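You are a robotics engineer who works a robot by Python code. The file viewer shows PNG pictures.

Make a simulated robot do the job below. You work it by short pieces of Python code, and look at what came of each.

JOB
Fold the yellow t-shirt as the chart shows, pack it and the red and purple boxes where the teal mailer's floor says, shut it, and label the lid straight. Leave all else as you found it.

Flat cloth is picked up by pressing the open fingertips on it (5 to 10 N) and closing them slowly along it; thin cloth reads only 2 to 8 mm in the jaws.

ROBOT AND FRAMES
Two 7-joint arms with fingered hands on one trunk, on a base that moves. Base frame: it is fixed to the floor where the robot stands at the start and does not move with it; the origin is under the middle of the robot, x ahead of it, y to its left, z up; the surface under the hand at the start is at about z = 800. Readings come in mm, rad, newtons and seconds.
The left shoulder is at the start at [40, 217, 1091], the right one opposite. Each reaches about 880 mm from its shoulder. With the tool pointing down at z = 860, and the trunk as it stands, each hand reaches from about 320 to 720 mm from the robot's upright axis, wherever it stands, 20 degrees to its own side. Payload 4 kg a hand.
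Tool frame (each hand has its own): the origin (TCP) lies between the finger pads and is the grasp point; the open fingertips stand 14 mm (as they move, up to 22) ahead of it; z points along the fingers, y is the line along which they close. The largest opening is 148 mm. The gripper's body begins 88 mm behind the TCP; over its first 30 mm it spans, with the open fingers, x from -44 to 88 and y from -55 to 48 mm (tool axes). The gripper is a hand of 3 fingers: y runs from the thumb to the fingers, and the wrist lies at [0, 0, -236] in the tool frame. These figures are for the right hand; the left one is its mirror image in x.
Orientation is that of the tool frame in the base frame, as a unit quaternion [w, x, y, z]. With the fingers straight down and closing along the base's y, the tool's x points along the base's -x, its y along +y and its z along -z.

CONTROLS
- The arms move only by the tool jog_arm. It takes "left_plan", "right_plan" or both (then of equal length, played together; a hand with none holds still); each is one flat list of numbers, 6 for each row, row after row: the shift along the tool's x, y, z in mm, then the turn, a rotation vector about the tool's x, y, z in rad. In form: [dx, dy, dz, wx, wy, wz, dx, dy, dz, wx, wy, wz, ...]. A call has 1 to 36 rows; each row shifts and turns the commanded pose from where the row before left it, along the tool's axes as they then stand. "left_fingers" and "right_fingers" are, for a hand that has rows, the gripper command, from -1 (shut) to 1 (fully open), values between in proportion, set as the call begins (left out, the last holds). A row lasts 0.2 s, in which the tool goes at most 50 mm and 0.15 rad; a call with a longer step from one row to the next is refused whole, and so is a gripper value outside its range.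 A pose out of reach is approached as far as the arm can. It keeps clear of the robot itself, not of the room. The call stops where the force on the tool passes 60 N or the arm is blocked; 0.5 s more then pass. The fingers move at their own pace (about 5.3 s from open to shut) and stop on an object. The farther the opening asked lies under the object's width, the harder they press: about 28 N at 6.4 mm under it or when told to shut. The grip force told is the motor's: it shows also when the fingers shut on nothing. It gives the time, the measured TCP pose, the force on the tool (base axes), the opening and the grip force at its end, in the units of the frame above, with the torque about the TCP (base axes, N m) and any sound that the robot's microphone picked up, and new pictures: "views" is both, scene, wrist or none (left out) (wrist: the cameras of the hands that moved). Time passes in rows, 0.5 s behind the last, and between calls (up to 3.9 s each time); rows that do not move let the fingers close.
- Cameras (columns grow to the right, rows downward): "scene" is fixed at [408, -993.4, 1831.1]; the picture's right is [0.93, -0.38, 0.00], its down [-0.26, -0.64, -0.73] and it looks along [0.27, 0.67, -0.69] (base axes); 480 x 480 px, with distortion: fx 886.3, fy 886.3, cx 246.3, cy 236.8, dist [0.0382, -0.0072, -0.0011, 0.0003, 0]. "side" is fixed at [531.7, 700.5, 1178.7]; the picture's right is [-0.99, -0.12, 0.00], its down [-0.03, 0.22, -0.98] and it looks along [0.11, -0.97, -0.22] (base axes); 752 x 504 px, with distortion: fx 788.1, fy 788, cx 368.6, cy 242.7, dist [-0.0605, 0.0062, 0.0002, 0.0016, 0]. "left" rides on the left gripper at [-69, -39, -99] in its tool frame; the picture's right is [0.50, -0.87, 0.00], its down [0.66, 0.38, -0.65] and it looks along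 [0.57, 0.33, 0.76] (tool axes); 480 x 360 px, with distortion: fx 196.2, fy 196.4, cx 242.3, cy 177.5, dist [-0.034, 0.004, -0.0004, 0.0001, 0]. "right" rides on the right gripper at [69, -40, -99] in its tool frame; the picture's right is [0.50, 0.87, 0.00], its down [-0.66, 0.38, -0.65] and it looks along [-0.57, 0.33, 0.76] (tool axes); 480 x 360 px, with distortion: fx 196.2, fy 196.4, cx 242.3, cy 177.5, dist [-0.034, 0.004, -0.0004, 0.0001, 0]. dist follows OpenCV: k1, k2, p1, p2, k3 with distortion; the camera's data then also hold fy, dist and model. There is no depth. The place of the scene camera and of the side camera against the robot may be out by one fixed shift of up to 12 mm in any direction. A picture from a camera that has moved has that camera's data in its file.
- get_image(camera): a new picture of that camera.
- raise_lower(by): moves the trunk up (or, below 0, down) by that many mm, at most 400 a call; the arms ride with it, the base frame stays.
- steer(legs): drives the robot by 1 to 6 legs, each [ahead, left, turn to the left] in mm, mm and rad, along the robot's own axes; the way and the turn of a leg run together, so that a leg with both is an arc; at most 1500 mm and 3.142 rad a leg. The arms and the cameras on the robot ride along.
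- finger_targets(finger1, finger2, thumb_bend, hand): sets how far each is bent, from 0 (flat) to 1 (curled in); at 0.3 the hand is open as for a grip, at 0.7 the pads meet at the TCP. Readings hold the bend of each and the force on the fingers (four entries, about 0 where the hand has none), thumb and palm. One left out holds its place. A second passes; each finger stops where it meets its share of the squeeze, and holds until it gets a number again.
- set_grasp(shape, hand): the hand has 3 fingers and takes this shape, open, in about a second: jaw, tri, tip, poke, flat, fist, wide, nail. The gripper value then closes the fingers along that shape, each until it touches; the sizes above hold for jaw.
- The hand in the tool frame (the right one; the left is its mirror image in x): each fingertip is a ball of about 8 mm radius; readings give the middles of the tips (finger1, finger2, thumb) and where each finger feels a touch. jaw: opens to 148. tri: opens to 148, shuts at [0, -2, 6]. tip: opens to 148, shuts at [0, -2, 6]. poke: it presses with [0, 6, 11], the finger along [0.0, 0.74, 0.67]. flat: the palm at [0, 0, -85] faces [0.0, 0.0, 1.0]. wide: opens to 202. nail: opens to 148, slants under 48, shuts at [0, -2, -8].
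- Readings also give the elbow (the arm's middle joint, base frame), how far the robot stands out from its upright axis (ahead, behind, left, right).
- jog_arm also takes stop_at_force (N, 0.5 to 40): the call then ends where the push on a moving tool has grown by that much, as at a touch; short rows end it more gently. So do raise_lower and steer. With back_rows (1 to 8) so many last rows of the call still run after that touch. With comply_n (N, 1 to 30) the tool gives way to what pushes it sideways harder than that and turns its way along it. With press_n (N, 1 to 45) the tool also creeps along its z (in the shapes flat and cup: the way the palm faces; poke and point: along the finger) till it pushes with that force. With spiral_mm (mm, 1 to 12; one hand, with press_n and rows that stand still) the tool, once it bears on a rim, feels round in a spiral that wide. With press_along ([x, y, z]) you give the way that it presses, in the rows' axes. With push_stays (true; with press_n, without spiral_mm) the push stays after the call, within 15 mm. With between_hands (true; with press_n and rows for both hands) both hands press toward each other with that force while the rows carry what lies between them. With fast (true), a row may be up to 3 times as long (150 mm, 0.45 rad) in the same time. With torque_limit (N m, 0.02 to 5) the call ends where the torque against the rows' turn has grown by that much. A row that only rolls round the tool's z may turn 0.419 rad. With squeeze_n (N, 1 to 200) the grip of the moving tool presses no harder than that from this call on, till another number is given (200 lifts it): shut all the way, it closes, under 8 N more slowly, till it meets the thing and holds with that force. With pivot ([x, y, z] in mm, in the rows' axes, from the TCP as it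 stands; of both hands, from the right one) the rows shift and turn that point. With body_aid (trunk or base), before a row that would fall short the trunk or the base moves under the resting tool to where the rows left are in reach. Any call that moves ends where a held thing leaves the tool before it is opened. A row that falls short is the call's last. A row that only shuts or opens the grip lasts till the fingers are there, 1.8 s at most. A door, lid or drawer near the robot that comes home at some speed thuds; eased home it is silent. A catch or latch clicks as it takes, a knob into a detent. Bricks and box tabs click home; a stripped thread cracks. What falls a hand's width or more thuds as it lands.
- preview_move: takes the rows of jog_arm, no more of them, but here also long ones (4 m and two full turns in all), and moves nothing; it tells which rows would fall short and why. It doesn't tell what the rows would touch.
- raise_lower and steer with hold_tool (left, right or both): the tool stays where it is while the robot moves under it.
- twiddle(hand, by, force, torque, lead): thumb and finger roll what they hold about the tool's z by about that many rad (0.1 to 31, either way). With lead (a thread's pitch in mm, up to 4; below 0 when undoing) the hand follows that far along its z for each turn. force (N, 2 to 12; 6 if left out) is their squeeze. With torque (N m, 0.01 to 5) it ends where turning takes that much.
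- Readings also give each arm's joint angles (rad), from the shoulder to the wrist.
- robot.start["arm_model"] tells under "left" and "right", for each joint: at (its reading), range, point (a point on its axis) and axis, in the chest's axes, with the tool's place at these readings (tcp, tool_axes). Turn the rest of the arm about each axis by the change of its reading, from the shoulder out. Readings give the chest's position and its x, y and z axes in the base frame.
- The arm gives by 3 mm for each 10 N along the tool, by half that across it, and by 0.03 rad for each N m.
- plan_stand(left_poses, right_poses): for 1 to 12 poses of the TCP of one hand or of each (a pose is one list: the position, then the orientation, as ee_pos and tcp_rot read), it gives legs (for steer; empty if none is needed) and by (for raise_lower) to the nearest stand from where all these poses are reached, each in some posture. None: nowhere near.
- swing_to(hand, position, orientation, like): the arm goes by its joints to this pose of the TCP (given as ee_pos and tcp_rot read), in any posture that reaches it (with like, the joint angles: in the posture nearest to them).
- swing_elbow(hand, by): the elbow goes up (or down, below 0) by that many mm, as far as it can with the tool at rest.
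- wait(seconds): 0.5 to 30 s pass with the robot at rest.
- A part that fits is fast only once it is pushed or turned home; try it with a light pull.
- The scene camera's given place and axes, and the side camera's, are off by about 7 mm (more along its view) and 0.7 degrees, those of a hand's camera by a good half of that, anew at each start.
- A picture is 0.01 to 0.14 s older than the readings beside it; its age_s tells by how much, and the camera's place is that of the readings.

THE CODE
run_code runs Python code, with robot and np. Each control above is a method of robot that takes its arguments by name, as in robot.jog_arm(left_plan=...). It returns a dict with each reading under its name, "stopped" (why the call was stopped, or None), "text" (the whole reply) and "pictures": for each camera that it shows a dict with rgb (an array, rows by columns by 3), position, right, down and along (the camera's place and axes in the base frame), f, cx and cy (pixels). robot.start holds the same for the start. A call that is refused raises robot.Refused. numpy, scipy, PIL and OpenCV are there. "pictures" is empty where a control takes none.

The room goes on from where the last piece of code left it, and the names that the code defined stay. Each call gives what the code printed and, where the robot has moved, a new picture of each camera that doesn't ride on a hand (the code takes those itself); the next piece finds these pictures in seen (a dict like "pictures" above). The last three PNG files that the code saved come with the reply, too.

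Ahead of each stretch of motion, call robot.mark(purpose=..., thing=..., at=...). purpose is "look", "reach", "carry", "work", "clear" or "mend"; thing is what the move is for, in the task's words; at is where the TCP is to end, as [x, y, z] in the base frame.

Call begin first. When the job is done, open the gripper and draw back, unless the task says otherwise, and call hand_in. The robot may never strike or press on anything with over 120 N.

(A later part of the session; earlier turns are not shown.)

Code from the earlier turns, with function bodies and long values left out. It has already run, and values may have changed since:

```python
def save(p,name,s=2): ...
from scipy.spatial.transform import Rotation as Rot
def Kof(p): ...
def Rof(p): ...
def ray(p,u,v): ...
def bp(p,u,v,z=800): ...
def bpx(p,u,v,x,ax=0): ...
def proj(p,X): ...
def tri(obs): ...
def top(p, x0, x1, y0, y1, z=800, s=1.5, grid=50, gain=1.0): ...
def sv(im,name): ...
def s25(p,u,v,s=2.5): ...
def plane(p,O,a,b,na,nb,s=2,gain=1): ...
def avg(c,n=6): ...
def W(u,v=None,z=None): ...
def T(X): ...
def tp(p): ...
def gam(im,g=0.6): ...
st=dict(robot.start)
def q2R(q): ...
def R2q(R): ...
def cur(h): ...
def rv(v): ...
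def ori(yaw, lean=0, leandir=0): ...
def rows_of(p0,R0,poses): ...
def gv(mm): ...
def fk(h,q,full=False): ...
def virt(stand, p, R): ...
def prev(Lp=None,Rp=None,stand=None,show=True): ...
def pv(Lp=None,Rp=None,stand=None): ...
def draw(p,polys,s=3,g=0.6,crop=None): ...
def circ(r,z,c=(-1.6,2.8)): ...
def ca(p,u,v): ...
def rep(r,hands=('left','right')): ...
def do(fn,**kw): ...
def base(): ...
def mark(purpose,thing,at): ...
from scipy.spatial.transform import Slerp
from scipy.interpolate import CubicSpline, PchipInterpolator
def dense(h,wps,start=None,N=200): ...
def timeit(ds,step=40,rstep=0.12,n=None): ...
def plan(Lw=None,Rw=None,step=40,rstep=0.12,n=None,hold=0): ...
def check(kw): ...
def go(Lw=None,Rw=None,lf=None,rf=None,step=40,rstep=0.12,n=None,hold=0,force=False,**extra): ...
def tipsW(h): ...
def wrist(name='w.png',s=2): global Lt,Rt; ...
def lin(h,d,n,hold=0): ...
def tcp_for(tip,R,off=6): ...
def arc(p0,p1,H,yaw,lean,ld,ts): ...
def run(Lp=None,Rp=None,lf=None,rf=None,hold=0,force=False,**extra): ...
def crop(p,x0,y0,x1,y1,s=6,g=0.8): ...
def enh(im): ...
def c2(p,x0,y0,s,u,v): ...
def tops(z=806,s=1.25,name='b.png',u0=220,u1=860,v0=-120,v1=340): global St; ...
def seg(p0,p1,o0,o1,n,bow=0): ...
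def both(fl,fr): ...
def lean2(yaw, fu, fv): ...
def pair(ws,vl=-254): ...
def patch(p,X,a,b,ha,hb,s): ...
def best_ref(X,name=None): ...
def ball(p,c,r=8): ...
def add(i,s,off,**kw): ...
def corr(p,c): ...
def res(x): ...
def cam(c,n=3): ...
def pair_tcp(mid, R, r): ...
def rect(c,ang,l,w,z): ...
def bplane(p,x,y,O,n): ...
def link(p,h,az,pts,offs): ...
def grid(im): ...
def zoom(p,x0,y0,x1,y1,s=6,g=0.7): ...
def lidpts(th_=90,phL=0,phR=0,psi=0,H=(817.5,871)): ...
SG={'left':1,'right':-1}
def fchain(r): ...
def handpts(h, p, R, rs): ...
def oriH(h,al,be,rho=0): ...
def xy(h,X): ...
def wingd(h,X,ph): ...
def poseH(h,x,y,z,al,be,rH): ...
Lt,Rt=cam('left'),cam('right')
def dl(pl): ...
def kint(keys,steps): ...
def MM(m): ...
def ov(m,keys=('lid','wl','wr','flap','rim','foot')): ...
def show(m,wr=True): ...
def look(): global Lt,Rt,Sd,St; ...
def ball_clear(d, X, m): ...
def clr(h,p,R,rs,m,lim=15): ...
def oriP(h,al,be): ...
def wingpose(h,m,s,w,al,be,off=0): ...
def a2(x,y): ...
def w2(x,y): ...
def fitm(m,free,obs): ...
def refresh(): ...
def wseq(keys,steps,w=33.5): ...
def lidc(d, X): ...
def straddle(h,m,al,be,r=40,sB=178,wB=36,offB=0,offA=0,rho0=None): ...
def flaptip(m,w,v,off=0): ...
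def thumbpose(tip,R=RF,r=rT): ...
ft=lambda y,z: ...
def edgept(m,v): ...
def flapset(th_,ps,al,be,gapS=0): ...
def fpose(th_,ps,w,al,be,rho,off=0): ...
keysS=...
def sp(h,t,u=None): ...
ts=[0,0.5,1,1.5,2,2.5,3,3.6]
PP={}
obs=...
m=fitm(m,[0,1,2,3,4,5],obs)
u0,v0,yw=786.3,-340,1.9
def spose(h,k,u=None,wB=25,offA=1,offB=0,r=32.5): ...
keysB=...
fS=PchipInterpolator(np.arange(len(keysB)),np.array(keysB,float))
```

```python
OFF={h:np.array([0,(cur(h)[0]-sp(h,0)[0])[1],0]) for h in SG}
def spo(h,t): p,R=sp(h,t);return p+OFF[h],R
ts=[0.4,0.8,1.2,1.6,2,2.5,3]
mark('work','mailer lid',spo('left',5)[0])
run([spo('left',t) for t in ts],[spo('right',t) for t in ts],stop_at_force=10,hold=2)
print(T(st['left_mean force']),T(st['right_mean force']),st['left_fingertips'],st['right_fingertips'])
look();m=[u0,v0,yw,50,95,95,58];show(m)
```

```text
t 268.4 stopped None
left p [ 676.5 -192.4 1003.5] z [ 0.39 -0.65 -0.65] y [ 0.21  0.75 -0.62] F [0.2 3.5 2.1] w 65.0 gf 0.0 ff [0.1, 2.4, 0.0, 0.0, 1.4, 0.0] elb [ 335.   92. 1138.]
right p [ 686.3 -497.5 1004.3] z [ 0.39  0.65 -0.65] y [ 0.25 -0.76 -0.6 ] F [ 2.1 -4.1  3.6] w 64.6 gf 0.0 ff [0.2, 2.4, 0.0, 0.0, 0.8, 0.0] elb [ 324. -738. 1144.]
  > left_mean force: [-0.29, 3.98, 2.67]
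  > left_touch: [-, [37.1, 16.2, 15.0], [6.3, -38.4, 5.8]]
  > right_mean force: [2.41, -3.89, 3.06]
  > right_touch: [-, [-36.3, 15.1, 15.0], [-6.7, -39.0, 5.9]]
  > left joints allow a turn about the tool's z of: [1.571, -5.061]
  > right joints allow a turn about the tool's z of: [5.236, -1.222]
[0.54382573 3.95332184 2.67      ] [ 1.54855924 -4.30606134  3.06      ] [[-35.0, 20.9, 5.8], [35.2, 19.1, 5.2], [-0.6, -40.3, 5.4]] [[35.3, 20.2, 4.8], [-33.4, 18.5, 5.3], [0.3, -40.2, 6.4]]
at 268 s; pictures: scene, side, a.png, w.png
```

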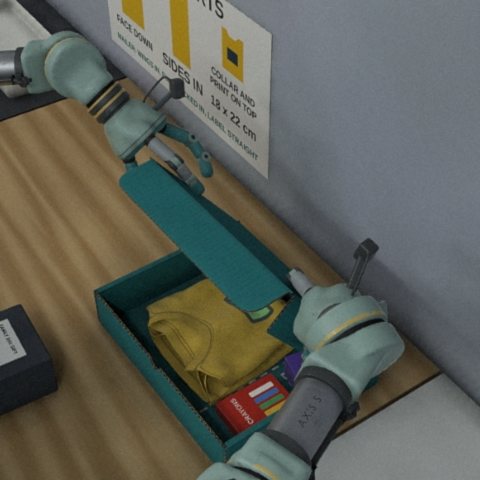

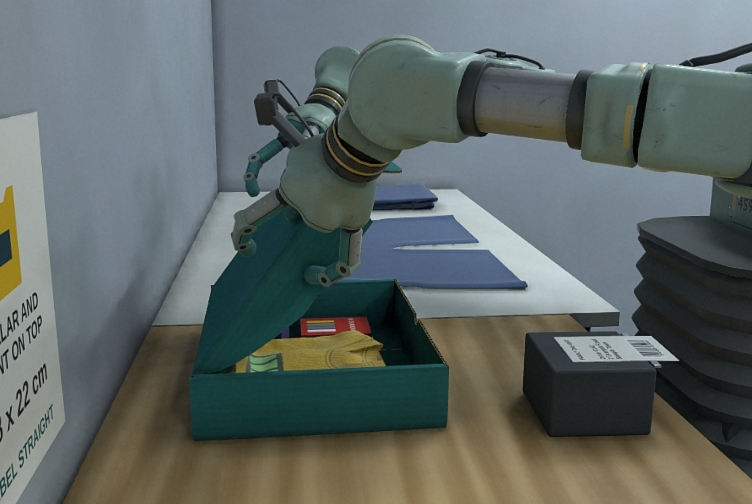

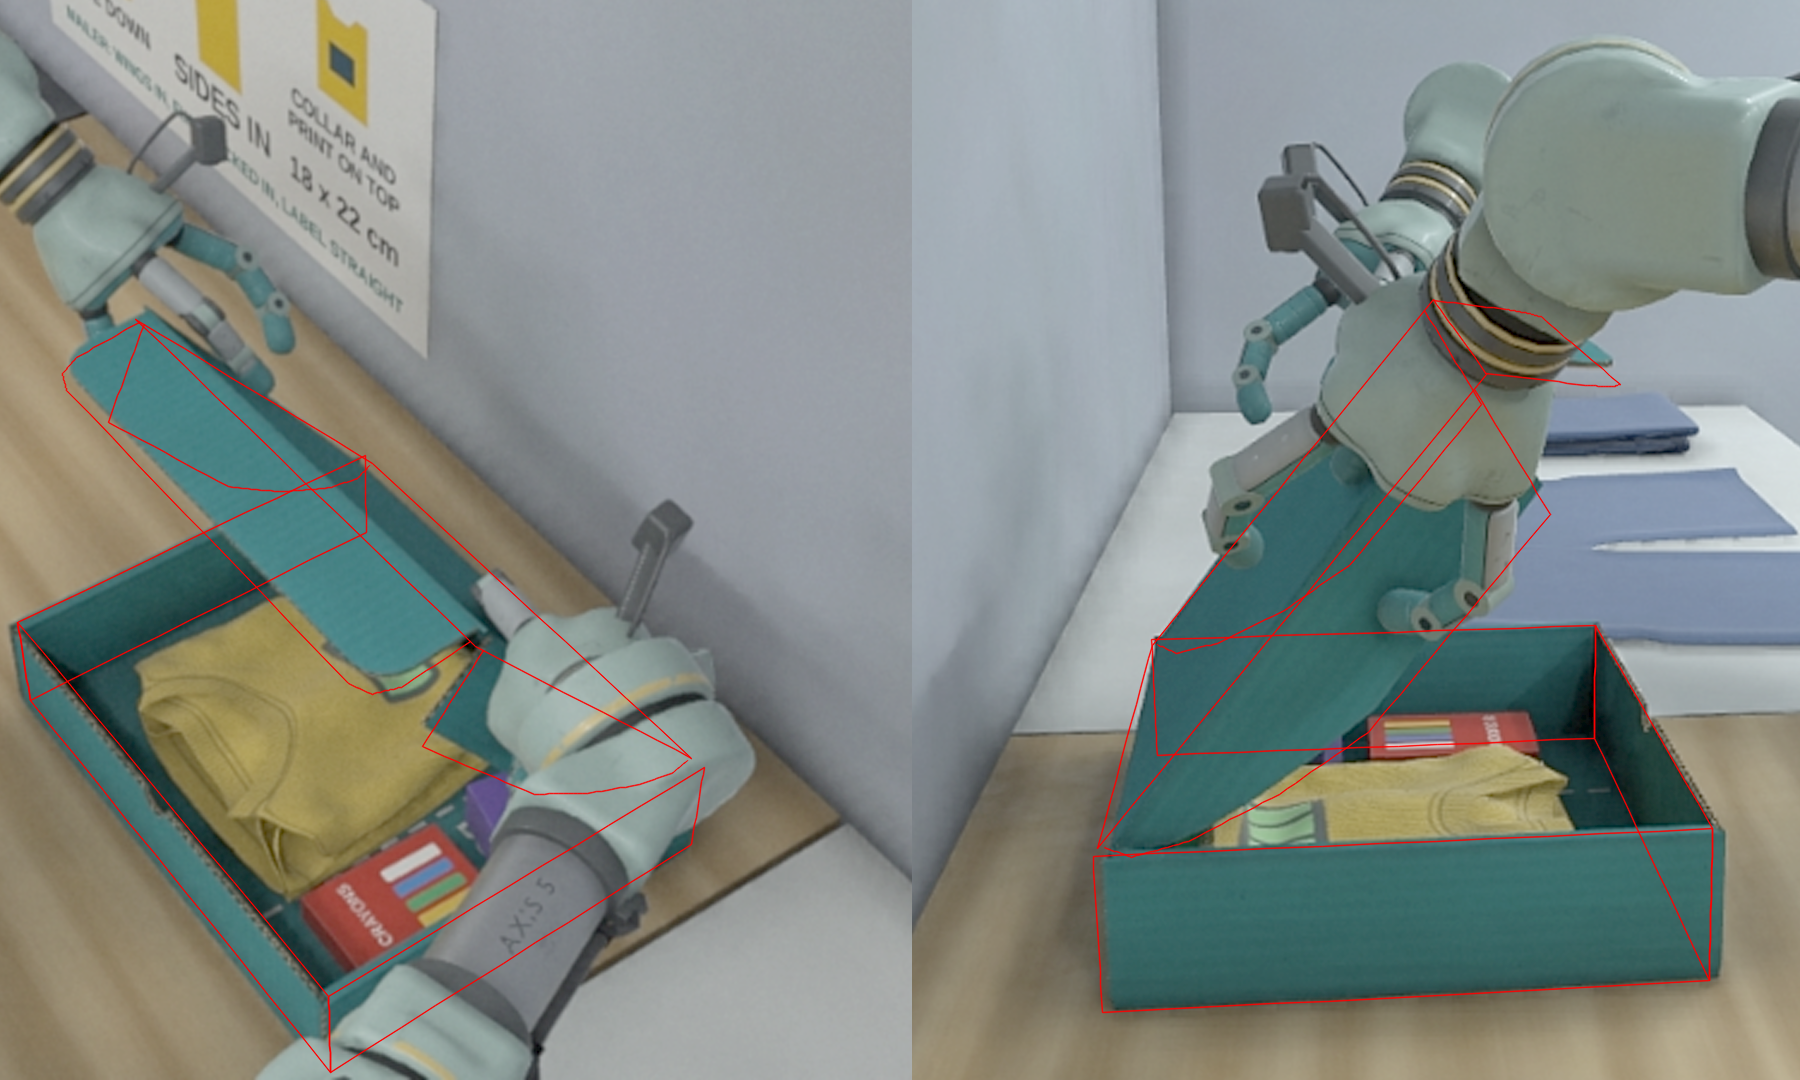

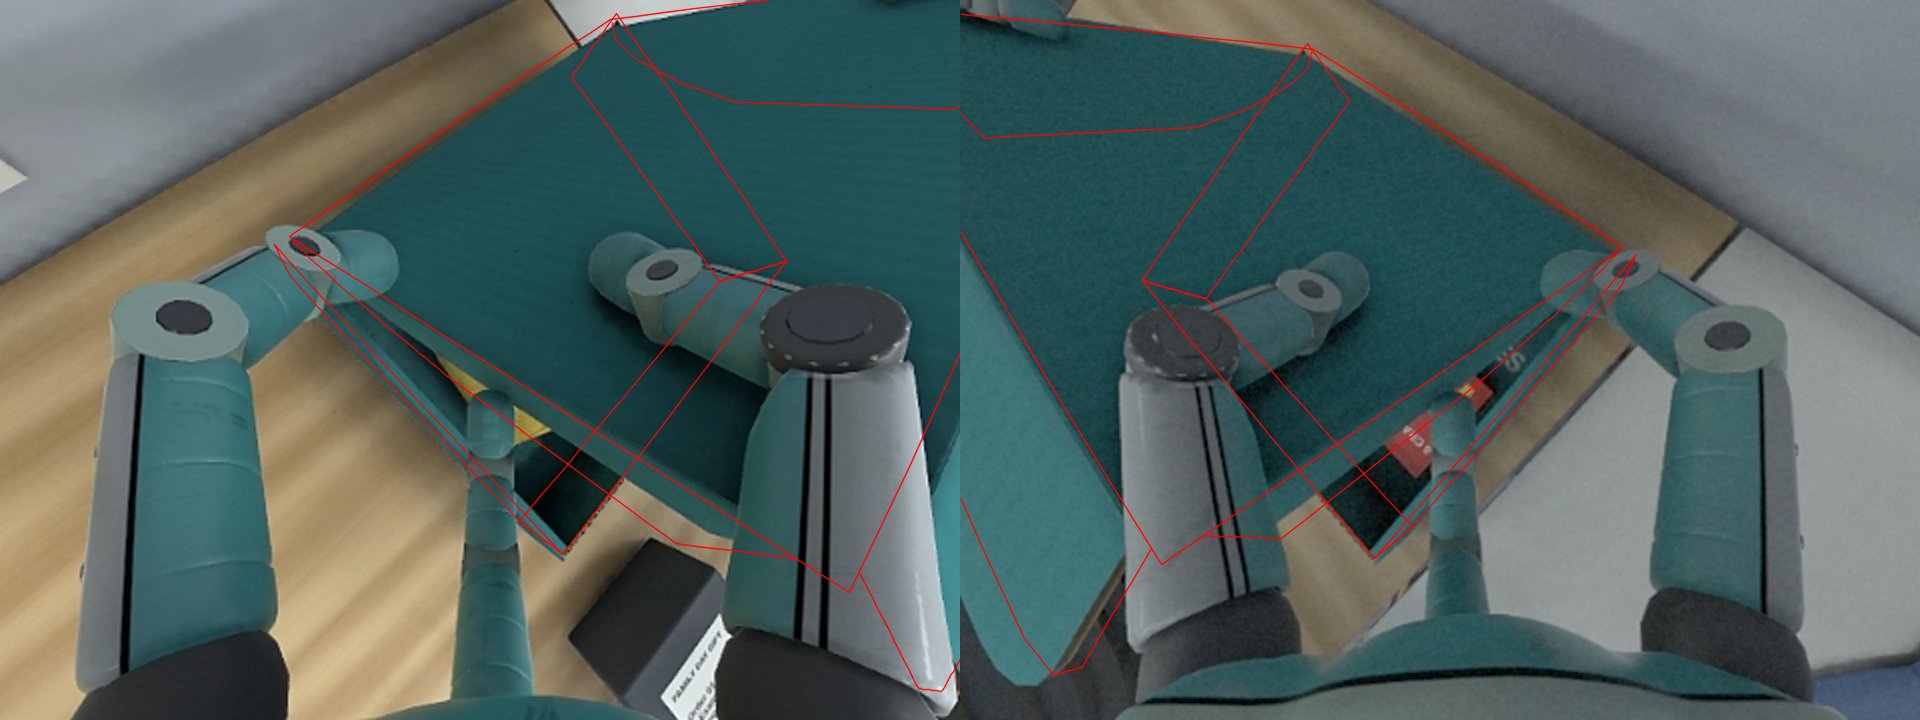

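```python
obs=[(('wr',5),a2(424,724)),(('lid',1),a2(146,314)),(('lid',2),a2(484,634)),(('rim',1),a2(11,626)),(('rim',1),a2(1724,829)),(('rim',1),w2(562,561)),(('rim',2),w2(1377,564)),(('rim',3),w2(617,22)),(('rim',0),w2(1305,52))]
m=fitm(m,[0,1,2,3,5],obs)
u0,v0,yw=m[:3]
for h in SG:
    L=lidc(MM(m),tipsW(h));print(h,np.c_[L[:,0],SG[h]*L[:,1]-158,L[:,2]].round(1))
def sp2(h,k):
    mm=[k[6],v0,yw,k[0],k[1],k[1],56];p,R,rho=straddle(h,mm,k[2],k[3],r=40,sB=k[4],wB=k[5],offA=0,offB=0);return p,R
keysB=[(m[3],98,59,41,163,35,u0),(44,97,58,40,162,34,u0+1),(34,95,57,37,162,32,u0+3),(24,92,55,35,162,30,u0+6)]
for h in SG:
    p,R=sp2(h,keysB[0]);p0,R0=cur(h);print(h,(p-p0).round(1),np.degrees(Rot.from_matrix(R0.T@R).as_rotvec()).round(1))
    print(clr(h,*sp2(h,keysB[-1]),(40,40,40),[u0+6,v0,yw,24,92,92,56],25))
```

```text
[781.6, -340.5, 2.1, 52.5, 95, 100.7, 58] [-1.8  1.1 -3.2 -4.   0.2 -0.6 -0.2  0.6 -0.3 -1.1  4.8 -3.  -4.5 -0.4
  2.5 -5.1 -1.7 -4.2]
left [[140.4   8.2 -30.8]
 [156.7   2.1  37.2]
 [186.9 -39.7  -9.1]]
right [[144.7  11.6 -31. ]
 [157.2   2.6  35.9]
 [186.5 -39.5  -8.3]]
left [-3.3  4.2  6.1] [-0.1  0.  -1.9]
 f1-lid:23@0 f1-wl:24@0 f2-lid:21@0 f2-wl:0@0 th-lid:0@0 th-wl:20@21
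right [-2.3 -3.5  5.9] [-0.1 -0.3  1.7]
 f1-lid:24@0 f1-wr:25@0 f2-lid:21@0 f2-wr:0@0 th-lid:-0@0 th-wr:20@22 th-flap:24@23
at 268 s; pictures: none, as the robot has not moved
```

```python
keysB=[(52,100,59,41,157,36,u0),(44,98,58,40,157,35,u0+1),(34,95,57,37,157,32,u0+3),(24,91,55,35,157,29,u0+6)]
kk=kint(keysB,[2,3,3])
PP={}
for h in SG:
    p,R=sp2(h,keysB[0]);p0,R0=cur(h);o=p0-p;print(o.round(1))
    PP[h]=[(sp2(h,k)[0]+o*np.array([0,1,0])*(1-0.6*i/7),sp2(h,k)[1]) for i,k in enumerate(kk)]
run(PP['left'],PP['right'],stop_at_force=10,hold=2)
print(T(st['left_mean force']),T(st['right_mean force']),st['left_fingertips'],st['right_fingertips'])
look();m=[u0+3,v0,yw,24,88,88,56];show(m)
```

```text
[ 1.  -3.4  0.8]
[0.  2.5 0.9]
t 272.4 stopped None
left p [ 635.8 -195.2  944.9] z [ 0.47 -0.67 -0.57] y [ 0.56  0.73 -0.4 ] F [0.6 2.9 1.9] w 64.2 gf 0.0 ff [0.0, 2.1, 0.0, 0.0, 2.0, 0.1] elb [ 304.  140. 1099.]
right p [ 648.6 -497.8  944.2] z [ 0.47  0.67 -0.57] y [ 0.57 -0.73 -0.38] F [ 2.  -4.1  2.7] w 64.3 gf 0.1 ff [0.0, 2.1, 0.0, 0.1, 0.3, 0.1] elb [ 287. -789. 1097.]
  > left_mean force: [0.05, 3.0, 1.99]
  > left_touch: [-, [37.2, 15.0, 15.0], [6.1, -41.0, 11.0]]
  > right_mean force: [2.28, -3.6, 2.74]
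  > right_touch: [-, [-36.6, 15.2, 14.9], -]
  > left joints allow a turn about the tool's z of: [1.396, -5.76]
  > right joints allow a turn about the tool's z of: [5.76, -1.047]
[0.67264245 2.92404722 1.99      ] [ 1.48169444 -3.99537002  2.74      ] [[-35.0, 20.9, 5.8], [33.7, 20.1, 5.8], [-0.5, -38.6, 6.3]] [[35.3, 20.2, 4.8], [-34.8, 19.7, 5.6], [0.3, -40.2, 6.4]]
at 272 s; pictures: scene, side, a.png, w.png
```

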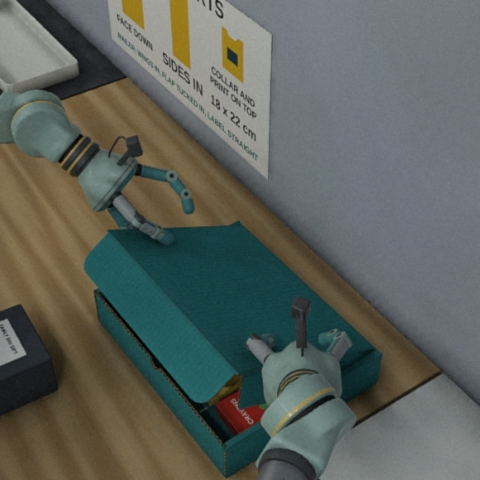

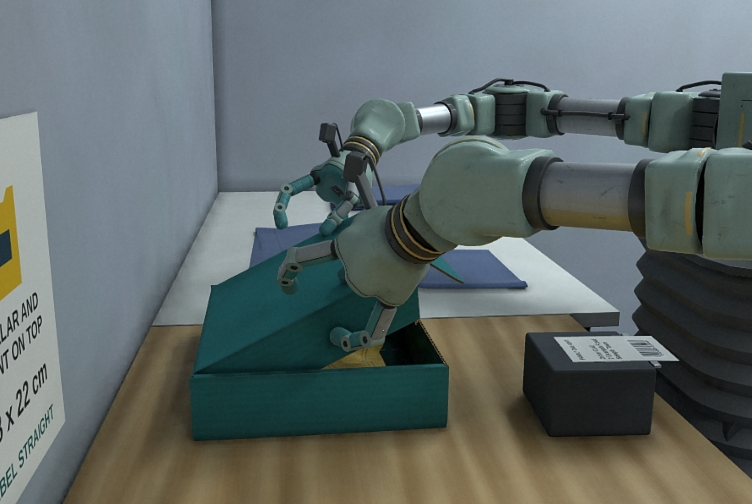

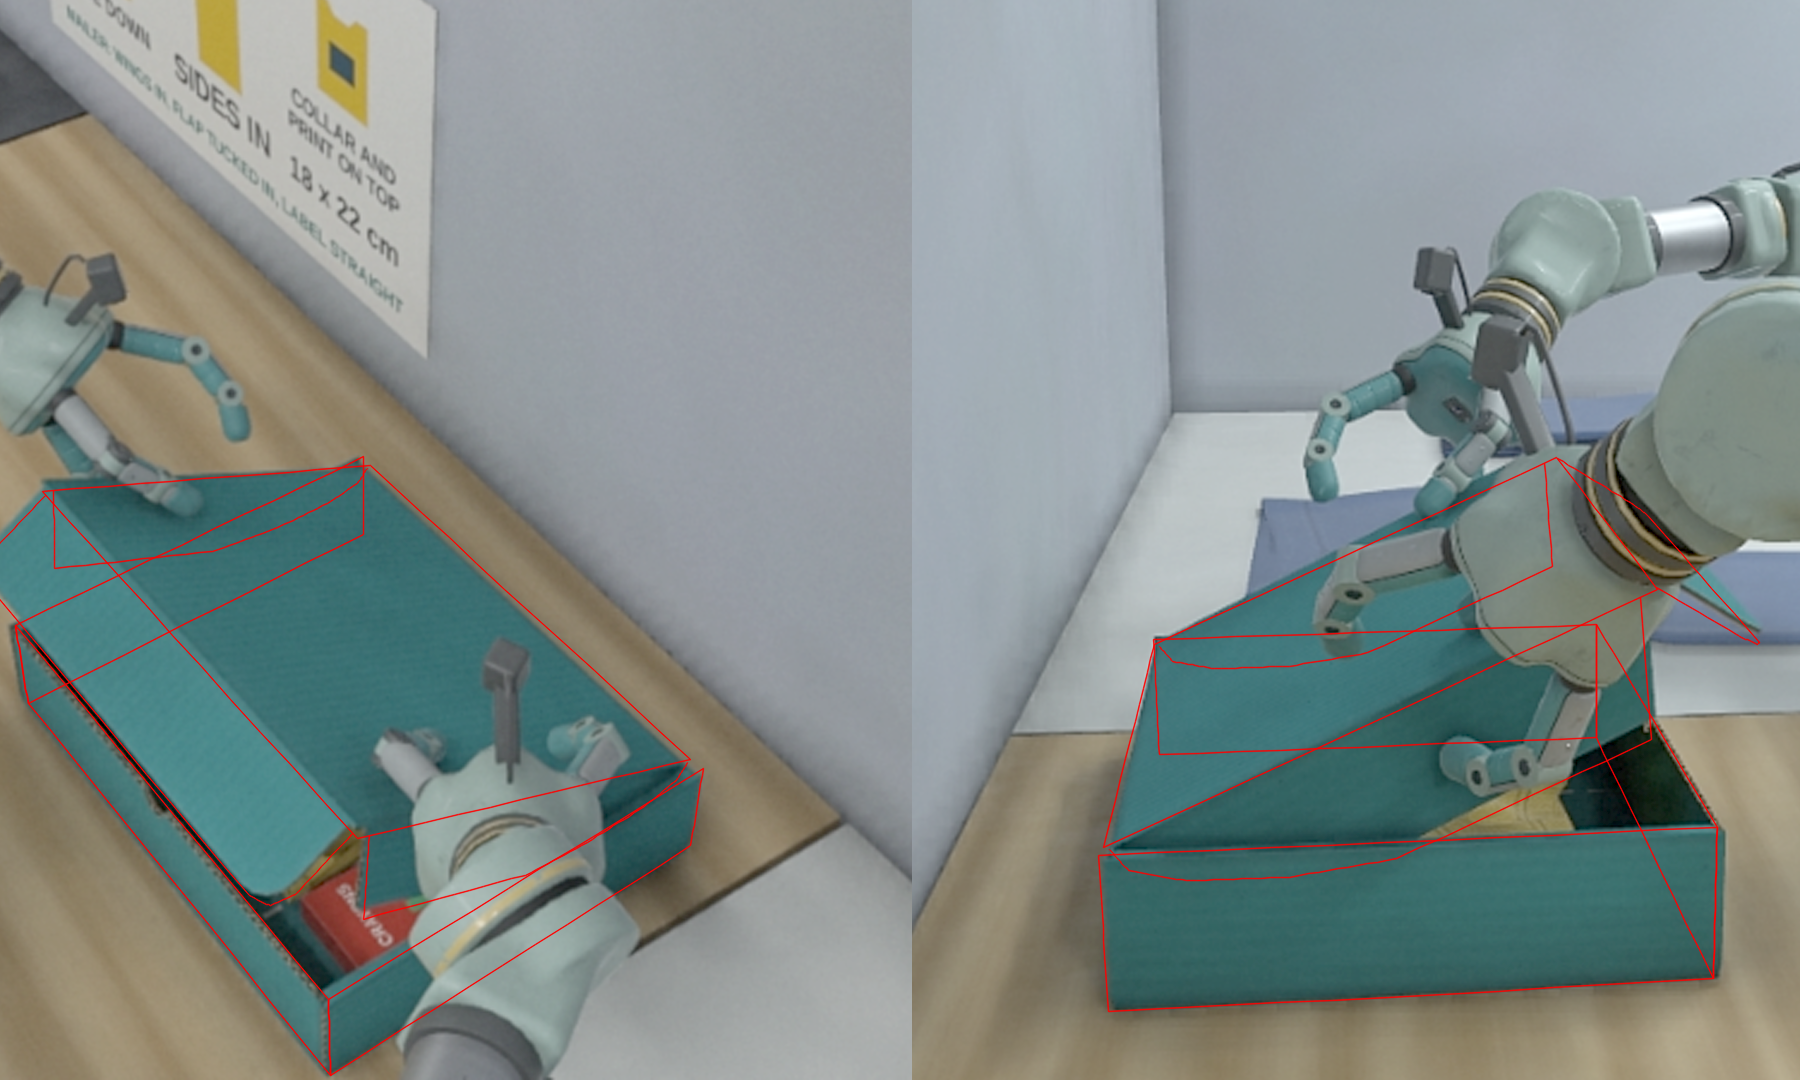

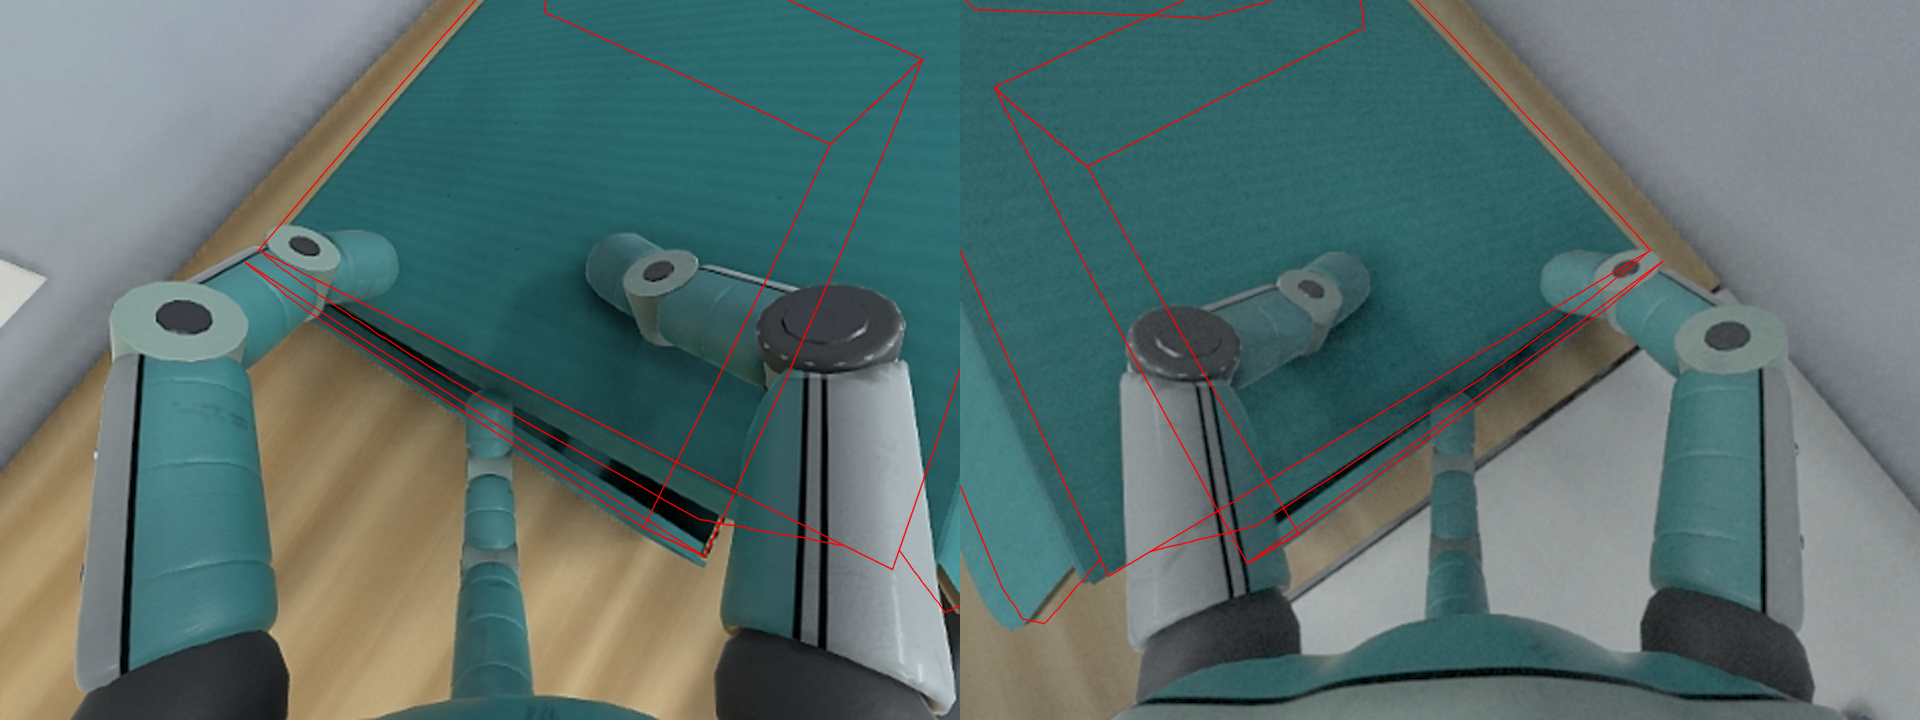

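```python
obs=[(('lid',1),a2(43,483)),(('lid',2),a2(358,828)),(('rim',1),a2(11,626)),(('rim',2),a2(327,1001)),(('rim',1),a2(1724,829)),(('rim',1),w2(703,567)),(('rim',3),a2(698,772)),(('rim',0),a2(360,459))]
m=fitm(m,[0,1,2,3],obs);u0,v0,yw=m[:3]
CL=np.array([[7,4,6],[-7,4,6],[0,-8,6.]])
def lidpress(m,s,v,R,off=0):
    d=MM(m);n=-d['n'];t=CL@R.T;k=(t@n).min();mid=t[np.argsort(t@n)[:2]].mean(0);mid=mid-(mid@n)*n
    return d['P'](s,v)+n*(10.8-k+off)-mid,R
RLp=ori(142,28,130)
tgt=lidpress(m,90,45,RLp)
pL_,RL_=cur('left');pR_,RR_=cur('right')
print(tgt[0].round(),np.degrees(Rot.from_matrix(RL_.T@RLp).magnitude()),clr('left',*tgt,(8,8,8),m,25))
sl=Slerp([0,1],Rot.from_matrix([RL_,RLp]))
wayL=[(pL_+[3,9,10],RL_),(pL_+[12,8,45],sl(0.25).as_matrix()),(np.array([685,-240,990.]),sl(0.75).as_matrix()),lidpress(m,90,45,RLp,22)]
tl=timeit([dense('left',wayL)],22,0.1)[0]
print([clr('left',p,R,(40,40,40),m,12) for p,R in tl])
pv(tl+[tgt],None)
```

```text
[782.4, -339.8, 2.0, 25.5, 88, 88, 56] [-1.2 -1.  -1.   0.2  0.2 -0.5 -2.3 -0.7 -1.1 -0.6  2.  -3.2  0.4 -1.6
  0.  -1.5]
[ 706. -297.  928.] 80.82232629070185  f1-lid:3@0 f2-lid:0@0 th-lid:10@0
[' f2-wl:2@0 th-lid:0@0', ' f2-wl:4@0 th-lid:12@0', ' f2-lid:5@0 f2-wl:3@0', ' f2-lid:2@0 f2-wl:2@0', ' f2-lid:5@0 f2-wl:5@0', ' f2-lid:4@0 f2-wl:4@0', ' f2-lid:5@0 f2-wl:5@1', ' f2-lid:7@0 f2-wl:9@8', ' f2-lid:11@0', '', '', '', '', '', '', ' f2-lid:8@0', ' f2-lid:5@0']
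['every row is in reach']
at 272 s; pictures: scene, side
```

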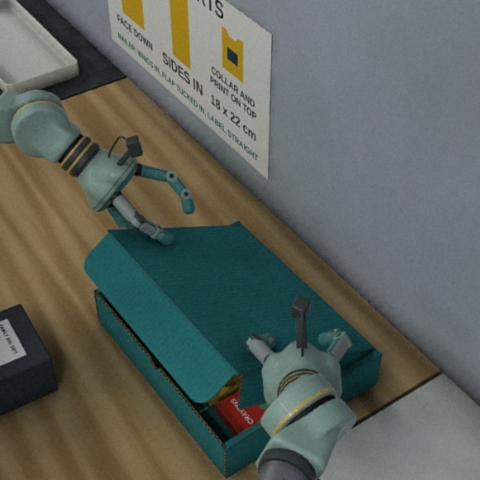

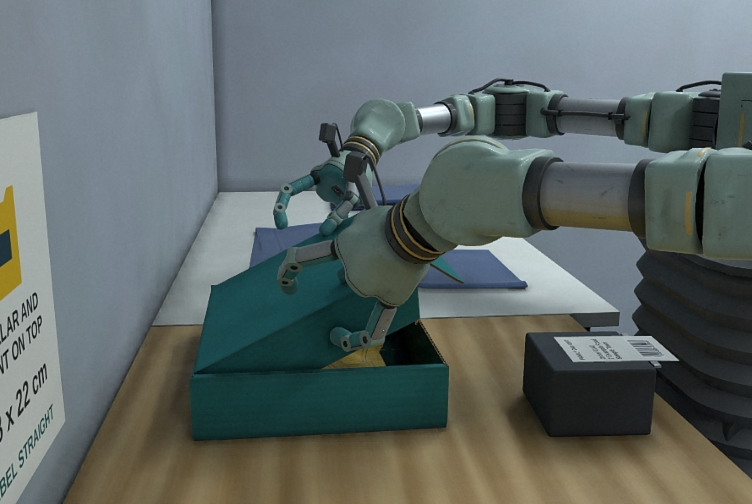

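```python
RLp=ori(42,28,130)
tgt=lidpress(m,90,45,RLp)
print(tgt[0].round(),np.degrees(Rot.from_matrix(RL_.T@RLp).magnitude()),clr('left',*tgt,(8,8,8),m,25))
sl=Slerp([0,1],Rot.from_matrix([RL_,RLp]))
wayL=[(pL_+[3,12,10],RL_),(pL_+[12,13,50],sl(0.2).as_matrix()),(np.array([685,-240,990.]),sl(0.75).as_matrix()),lidpress(m,90,45,RLp,30)]
tl=timeit([dense('left',wayL)],22,0.1)[0]
print([clr('left',p,R,(40,40,40),m,12) for p,R in tl])
trr=[(pR_+np.array([0,-7,0])*min(1,(i+1)/2),RR_) for i in range(4)]
mark('reach','mailer lid',tgt[0])
run(tl[:4],trr)
run(tl[4:],None,lf=0,hold=3)
print(st['left_fingertips'])
look();show(m)
```

```text
[ 706. -296.  927.] 35.70850248556872  f1-lid:9@0 f2-lid:0@0 th-lid:1@0
[' f2-wl:2@0 th-lid:-1@0', ' f2-wl:9@0', '', '', '', '', '', '', '', '', '', '']
t 274.8 stopped None
left p [ 650.8 -182.1  993.4] z [ 0.42 -0.62 -0.66] y [ 0.6   0.74 -0.31] F [0.4 1.7 0.6] w 64.3 gf 0.1 ff [0.0, 0.0, 0.0, 0.0, 0.0, 0.1] elb [ 315.  121. 1138.]
right p [ 648.7 -502.8  943.8] z [ 0.47  0.67 -0.57] y [ 0.57 -0.72 -0.38] F [ 2.2 -2.   3.6] w 64.2 gf 0.0 ff [0.1, 0.0, 0.0, 0.0, 1.1, 0.1] elb [ 286. -791. 1095.]
  > right_touch: [-, -, [-6.5, -40.1, 8.1]]
  > left joints allow a turn about the tool's z of: [1.222, -5.411]
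  > right joints allow a turn about the tool's z of: [5.76, -1.047]
t 278.4 stopped None
left p [ 719.1 -295.4  954.3] z [ 0.3  -0.36 -0.88] y [ 0.75  0.67 -0.01] F [ 0.1  1.  -0.2] w 0.0 gf 3.0 ff [0.0, 0.1, 0.1, 0.0, 0.0, 0.1] elb [ 386.  -97. 1153.]
right p [ 648.8 -503.2  943.7] z [ 0.47  0.67 -0.57] y [ 0.57 -0.72 -0.38] F [ 2.5 -1.2  3.4] w 63.8 gf 0.0 ff [0.0, 0.1, 0.1, 0.1, 1.4, 0.1] elb [ 286. -791. 1096.]
  > left_mean force: [-0.24, 1.15, -0.05]
  > right_mean force: [2.87, -1.29, 3.5]
  > right_touch: [-, -, [-6.5, -37.9, 7.9]]
  > left joints allow a turn about the tool's z of: [0.698, -5.411]
[[-7.1, 3.4, 6.3], [8.0, 5.0, 5.9], [0.4, -4.9, 6.2]]
at 278 s; pictures: scene, side, a.png, w.png
```

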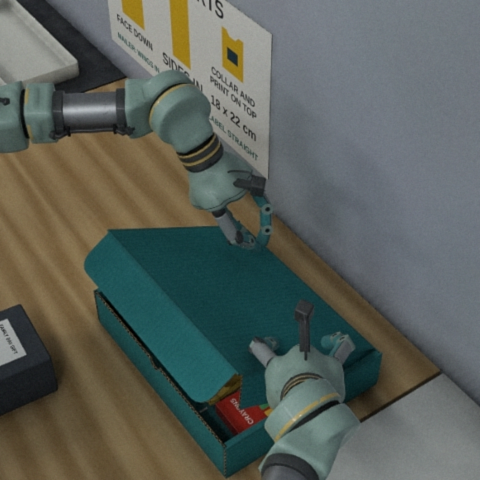

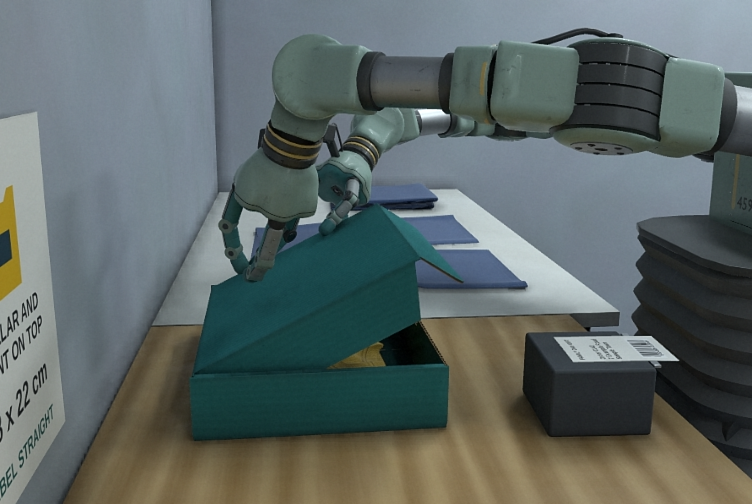

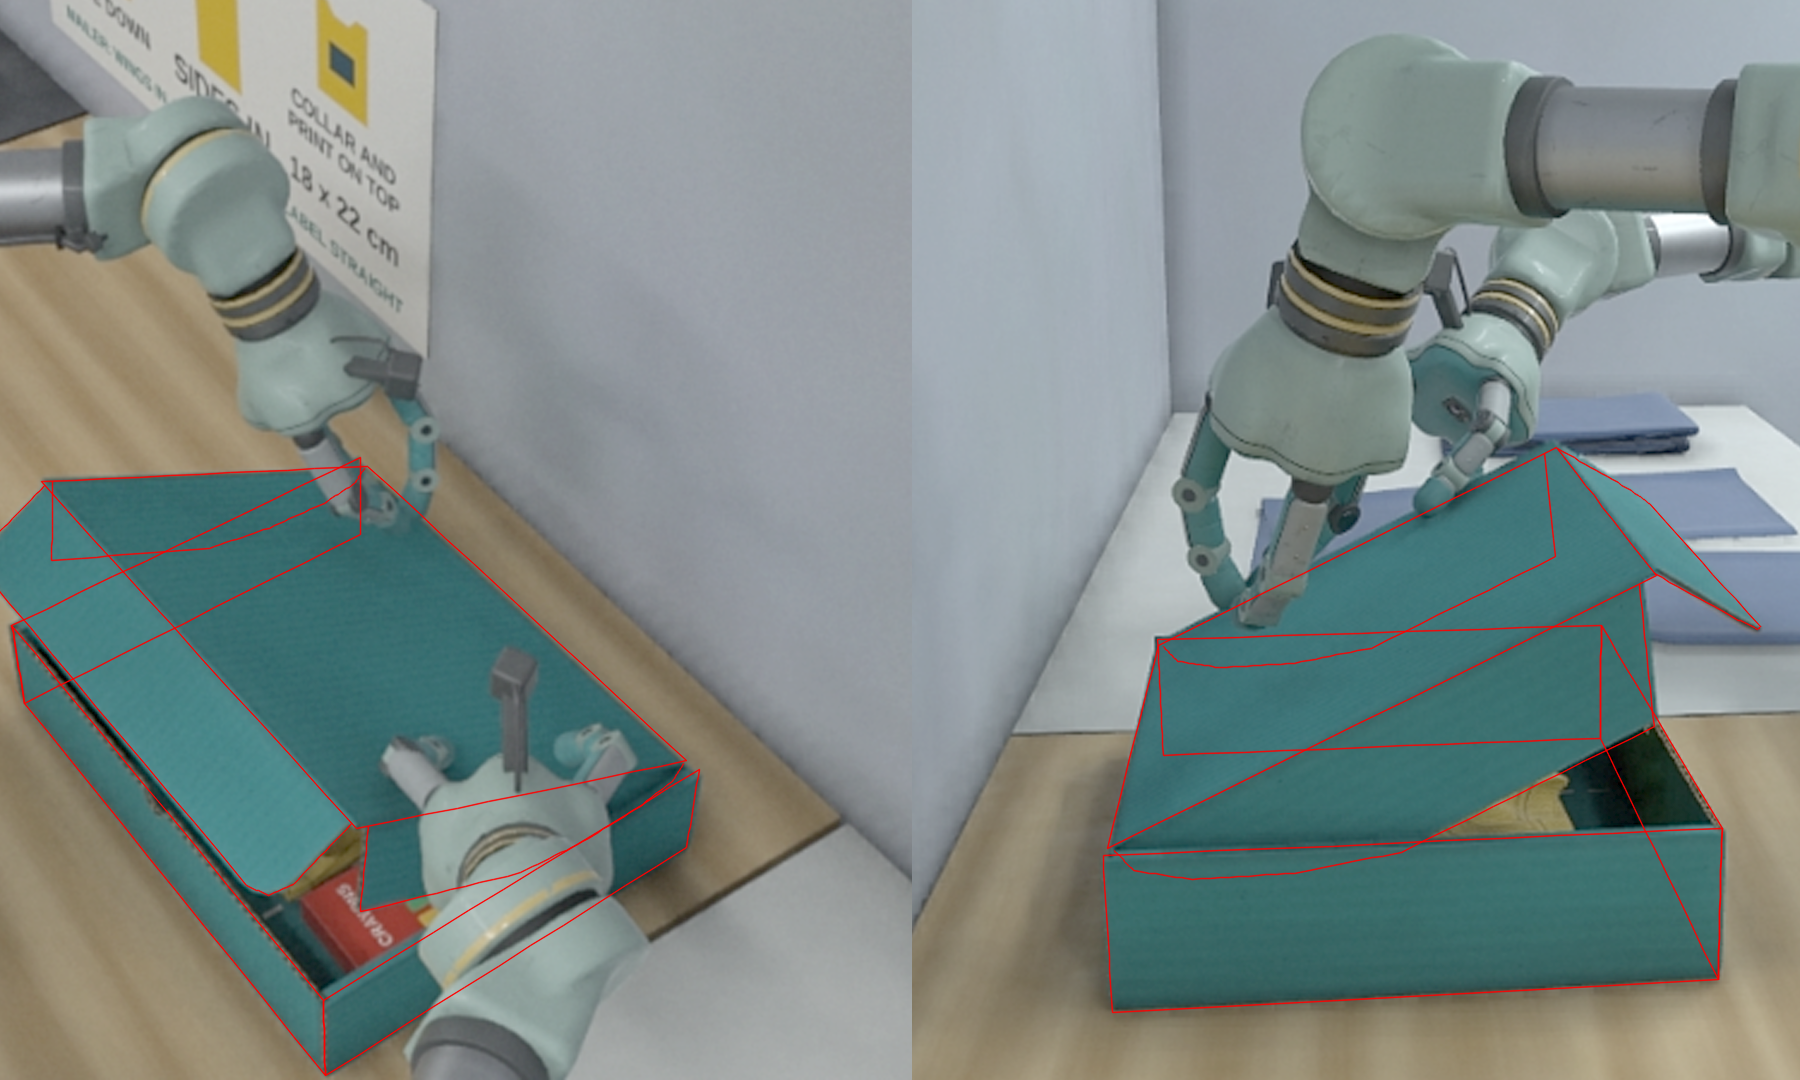

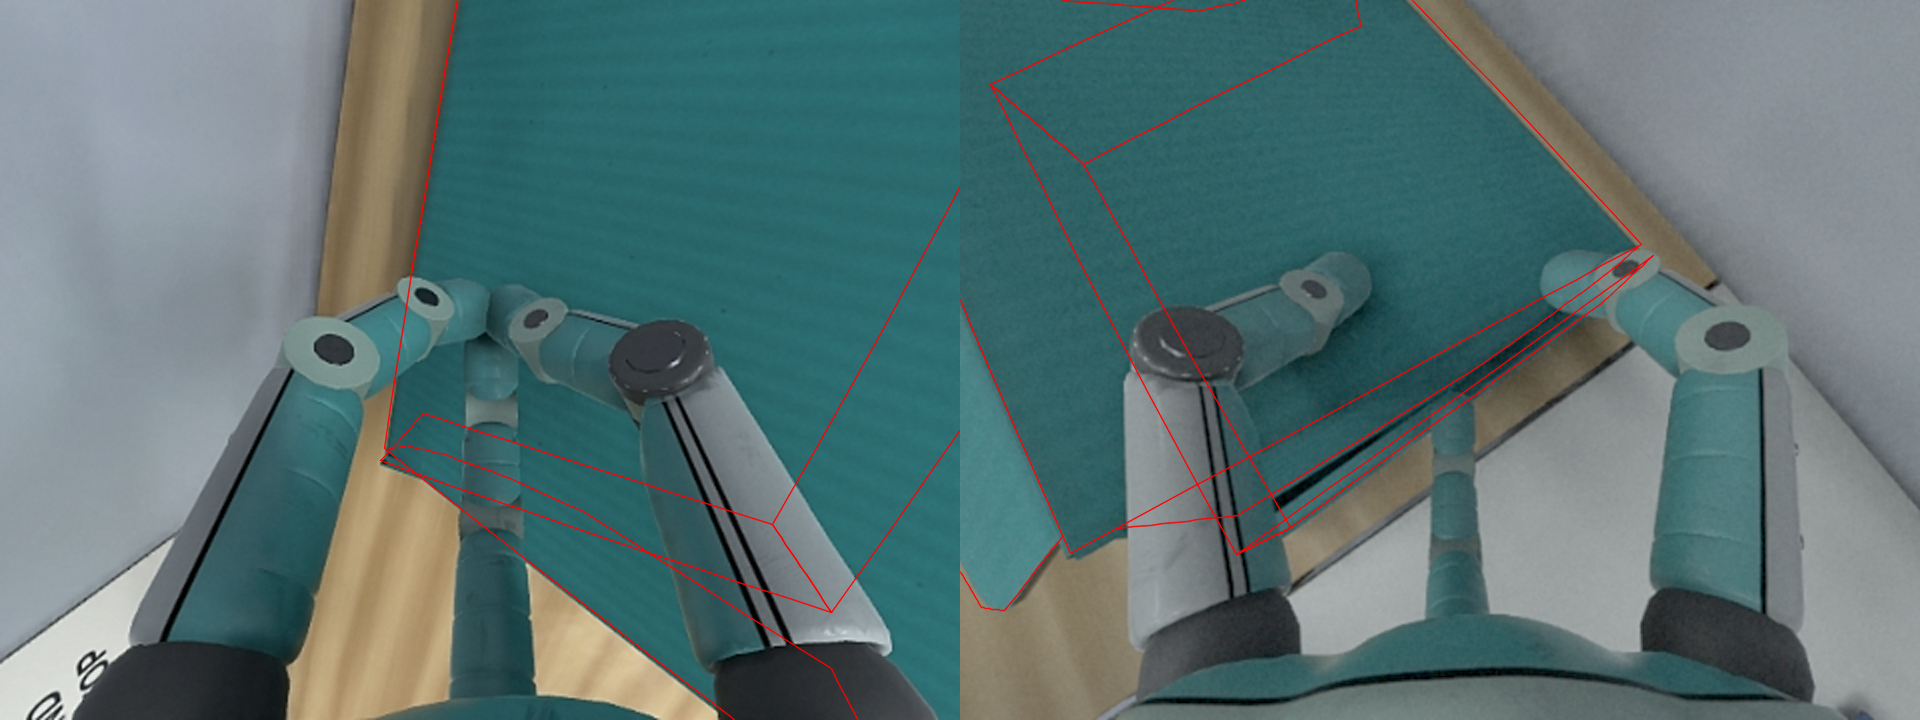

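```python
RT=oriH('right',25,45,30);r2=55
F2=np.array([-.866*r2,.5*r2,6])
def push(th_,ps,w,off=0,u=None,dz=0):
    mm=[u0 if u is None else u,v0,yw,th_,88,88,ps];return flaptip(mm,w,0,off)-RT@F2+[0,0,dz],RT
def lp(th_,off=0,s=82,u=None): return lidpress([u0 if u is None else u,v0,yw,th_,88,88,56],s,40,RLp,off)
pR_,RR_=cur('right');sl=Slerp([0,1],Rot.from_matrix([RR_,RT]))
pre=push(17,56,45,22)
wayR=[(pR_+[-2,-10,30],RR_),(np.array([600,-490,1010.]),sl(0.35).as_matrix()),(np.array([535,-400,995.]),sl(0.85).as_matrix()),pre]
tr=timeit([dense('right',wayR)],26,0.1)[0]
print(pre[0].round(),[clr('right',p,R,(55,55,55),[u0,v0,yw,19,88,88,56],15) for p,R in tr])
for th_,ps,w in[(17,56,45),(17,70,45),(17,85,44),(16.5,103,43),(13.2,102,43),(11.3,100,43)]:
    p,R=push(th_,ps,w);mm=[u0,v0,yw,th_,88,88,ps];d=MM(mm);e=edgept(mm,0)-d['B'](-261.5,0,872)
    print(th_,ps,p.round(),'edge vs wall inner top',(e@d['U']).round(1),e[2].round(1),clr('right',p,R,(55,55,55),mm,20),'wrist',(p-236*R[:,2]).round())
pv([lp(25.5),lp(17),lp(11),lp(0)]+[lp(0)]*(len(tr)-2),tr+[push(16.5,103,43),push(11.3,100,43)])
```

```text
[ 509. -336.  988.] ['', '', '', '', ' f2-lid:8@0 f2-wr:8@0', ' f2-lid:-1@0 f2-wr:4@5 f2-flap:2@6', ' f2-lid:-9@0 f2-flap:-9@0', ' f2-lid:3@0 f2-flap:-4@0', ' f2-flap:2@0', ' f2-flap:7@0', ' f2-flap:12@0', ' f2-flap:15@0', '']
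17 56 [ 522. -335.  971.] edge vs wall inner top -34.7 38.0  f2-flap:0@0 wrist [ 371. -406. 1138.]
17 70 [ 529. -335.  962.] edge vs wall inner top -24.2 27.9  f2-flap:0@0 th-lid:18@0 th-flap:18@0 wrist [ 377. -406. 1129.]
17 85 [ 538. -335.  954.] edge vs wall inner top -10.6 20.2  f2-flap:0@0 th-lid:12@0 th-flap:12@0 wrist [ 386. -405. 1121.]
16.5 103 [ 550. -334.  947.] edge vs wall inner top 7.6 13.7  f2-flap:0@0 th-lid:11@0 th-flap:16@1 wrist [ 399. -405. 1113.]
13.2 102 [ 548. -334.  931.] edge vs wall inner top 6.1 -0.9  f1-lid:18@0 f2-flap:0@0 f2-front:7@0 th-lid:10@0 th-flap:17@2 wrist [ 397. -405. 1098.]
11.3 100 [ 546. -335.  923.] edge vs wall inner top 4.2 -9.3  f1-lid:16@0 f2-flap:0@0 f2-front:-1@0 th-lid:9@0 th-flap:17@2 wrist [ 395. -405. 1090.]
['every row is in reach']
at 278 s; pictures: scene, side
```

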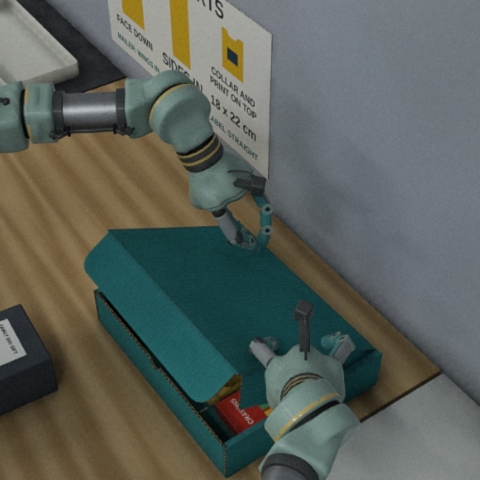

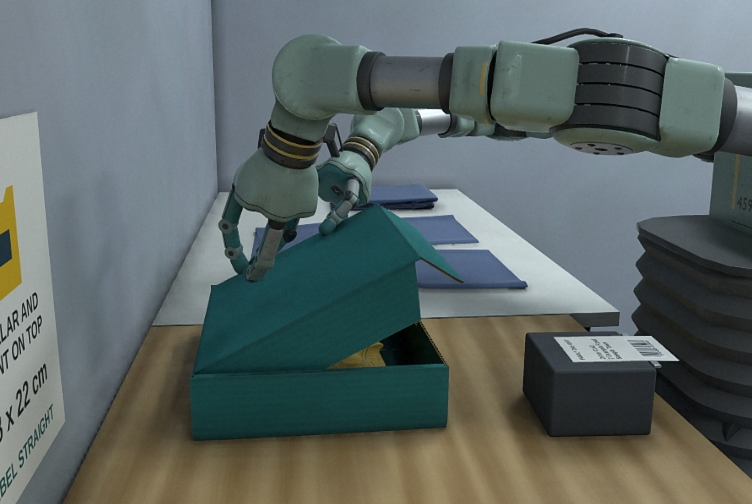

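```python
wayR=[(pR_+[-2,-12,35],RR_),(np.array([600,-500,1035.]),sl(0.35).as_matrix()),(np.array([530,-410,1025.]),sl(0.85).as_matrix()),pre]
tr=timeit([dense('right',wayR)],26,0.1)[0]
print([clr('right',p,R,(55,55,55),[u0,v0,yw,20,88,88,56],15) for p,R in tr])
mark('work','mailer lid',lp(17)[0])
run([lp(25.5,14),lp(25.5,4),lp(25,0),lp(22.5,-1),lp(20,-1)],None,stop_at_force=12)
n=len(tr)
tl=[lp(20-3*min(1,(i+1)/3),-1.2) for i in range(n)]
mark('reach','mailer flap',pre[0])
run(tl[:3],tr[:3])
run(None,tr[3:],rf=94,hold=2)
print(T(st['left_mean force']),T(st['right_mean force']),st['right_fingertips'])
look();m=[u0,v0,yw,17,88,88,56];show(m)
```

```text
['', '', '', '', '', '', '', '', '', '', '', '', '', '', ' f2-flap:12@0']
t 280.8 stopped None
left p [ 709.3 -300.6  918.5] z [ 0.31 -0.36 -0.88] y [ 0.74  0.67 -0.01] F [2.9 0.5 5.1] w 0.0 gf 12.2 ff [0.0, 0.1, 0.1, 0.0, 0.0, 0.1] elb [ 388.  -77. 1138.]
right p [ 648.9 -503.5  943.1] z [ 0.47  0.67 -0.57] y [ 0.57 -0.73 -0.38] F [ 2.9 -1.7  2.3] w 63.0 gf 0.0 ff [0.1, 0.0, 0.0, 0.1, 0.1, 0.0] elb [ 286. -791. 1096.]
  > left joints allow a turn about the tool's z of: [0.698, -5.236]
t 282.8 stopped None
left p [ 707.  -300.8  913. ] z [ 0.3  -0.36 -0.88] y [ 0.74  0.67 -0.02] F [0.4 2.  5.4] w 0.0 gf 12.1 ff [0.1, 0.0, 0.1, 0.0, 0.1, 0.0] elb [ 388.  -74. 1135.]
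right p [ 642.6 -512.7  992.6] z [ 0.49  0.65 -0.58] y [ 0.54 -0.75 -0.39] F [ 2.1 -2.5  1.9] w 63.2 gf 0.0 ff [0.0, 0.1, 0.0, 0.1, 0.0, 0.0] elb [ 276. -798. 1123.]
  > left joints allow a turn about the tool's z of: [0.698, -5.236]
  > right joints allow a turn about the tool's z of: [5.585, -1.222]
t 286.1 stopped None
left p [ 707.2 -300.8  912.4] z [ 0.3  -0.36 -0.88] y [ 0.74  0.67 -0.02] F [1.  0.1 4.8] w 0.0 gf 12.7 ff [0.0, 0.0, 0.0, 0.0, 0.1, 0.0] elb [ 389.  -75. 1134.]
right p [ 508.8 -335.3  987.6] z [ 0.64  0.3  -0.71] y [ 0.05 -0.94 -0.35] F [ 0.8 -1.7  2.9] w 93.0 gf 0.2 ff [0.0, 0.0, 0.0, 0.1, 0.0, 0.1] elb [ 332. -673. 1234.]
  > left_mean force: [1.16, 0.63, 4.56]
  > right_mean force: [1.04, -1.76, 2.76]
  > right joints allow a turn about the tool's z of: [3.491, -4.014]
[1.26563558 0.37505543 4.56      ] [ 0.65134893 -1.93776794  2.76      ] [[46.7, 26.9, 5.9], [-47.7, 27.4, 6.5], [-0.4, -55.3, 5.0]]
at 286 s; pictures: scene, side, a.png, w.png
```

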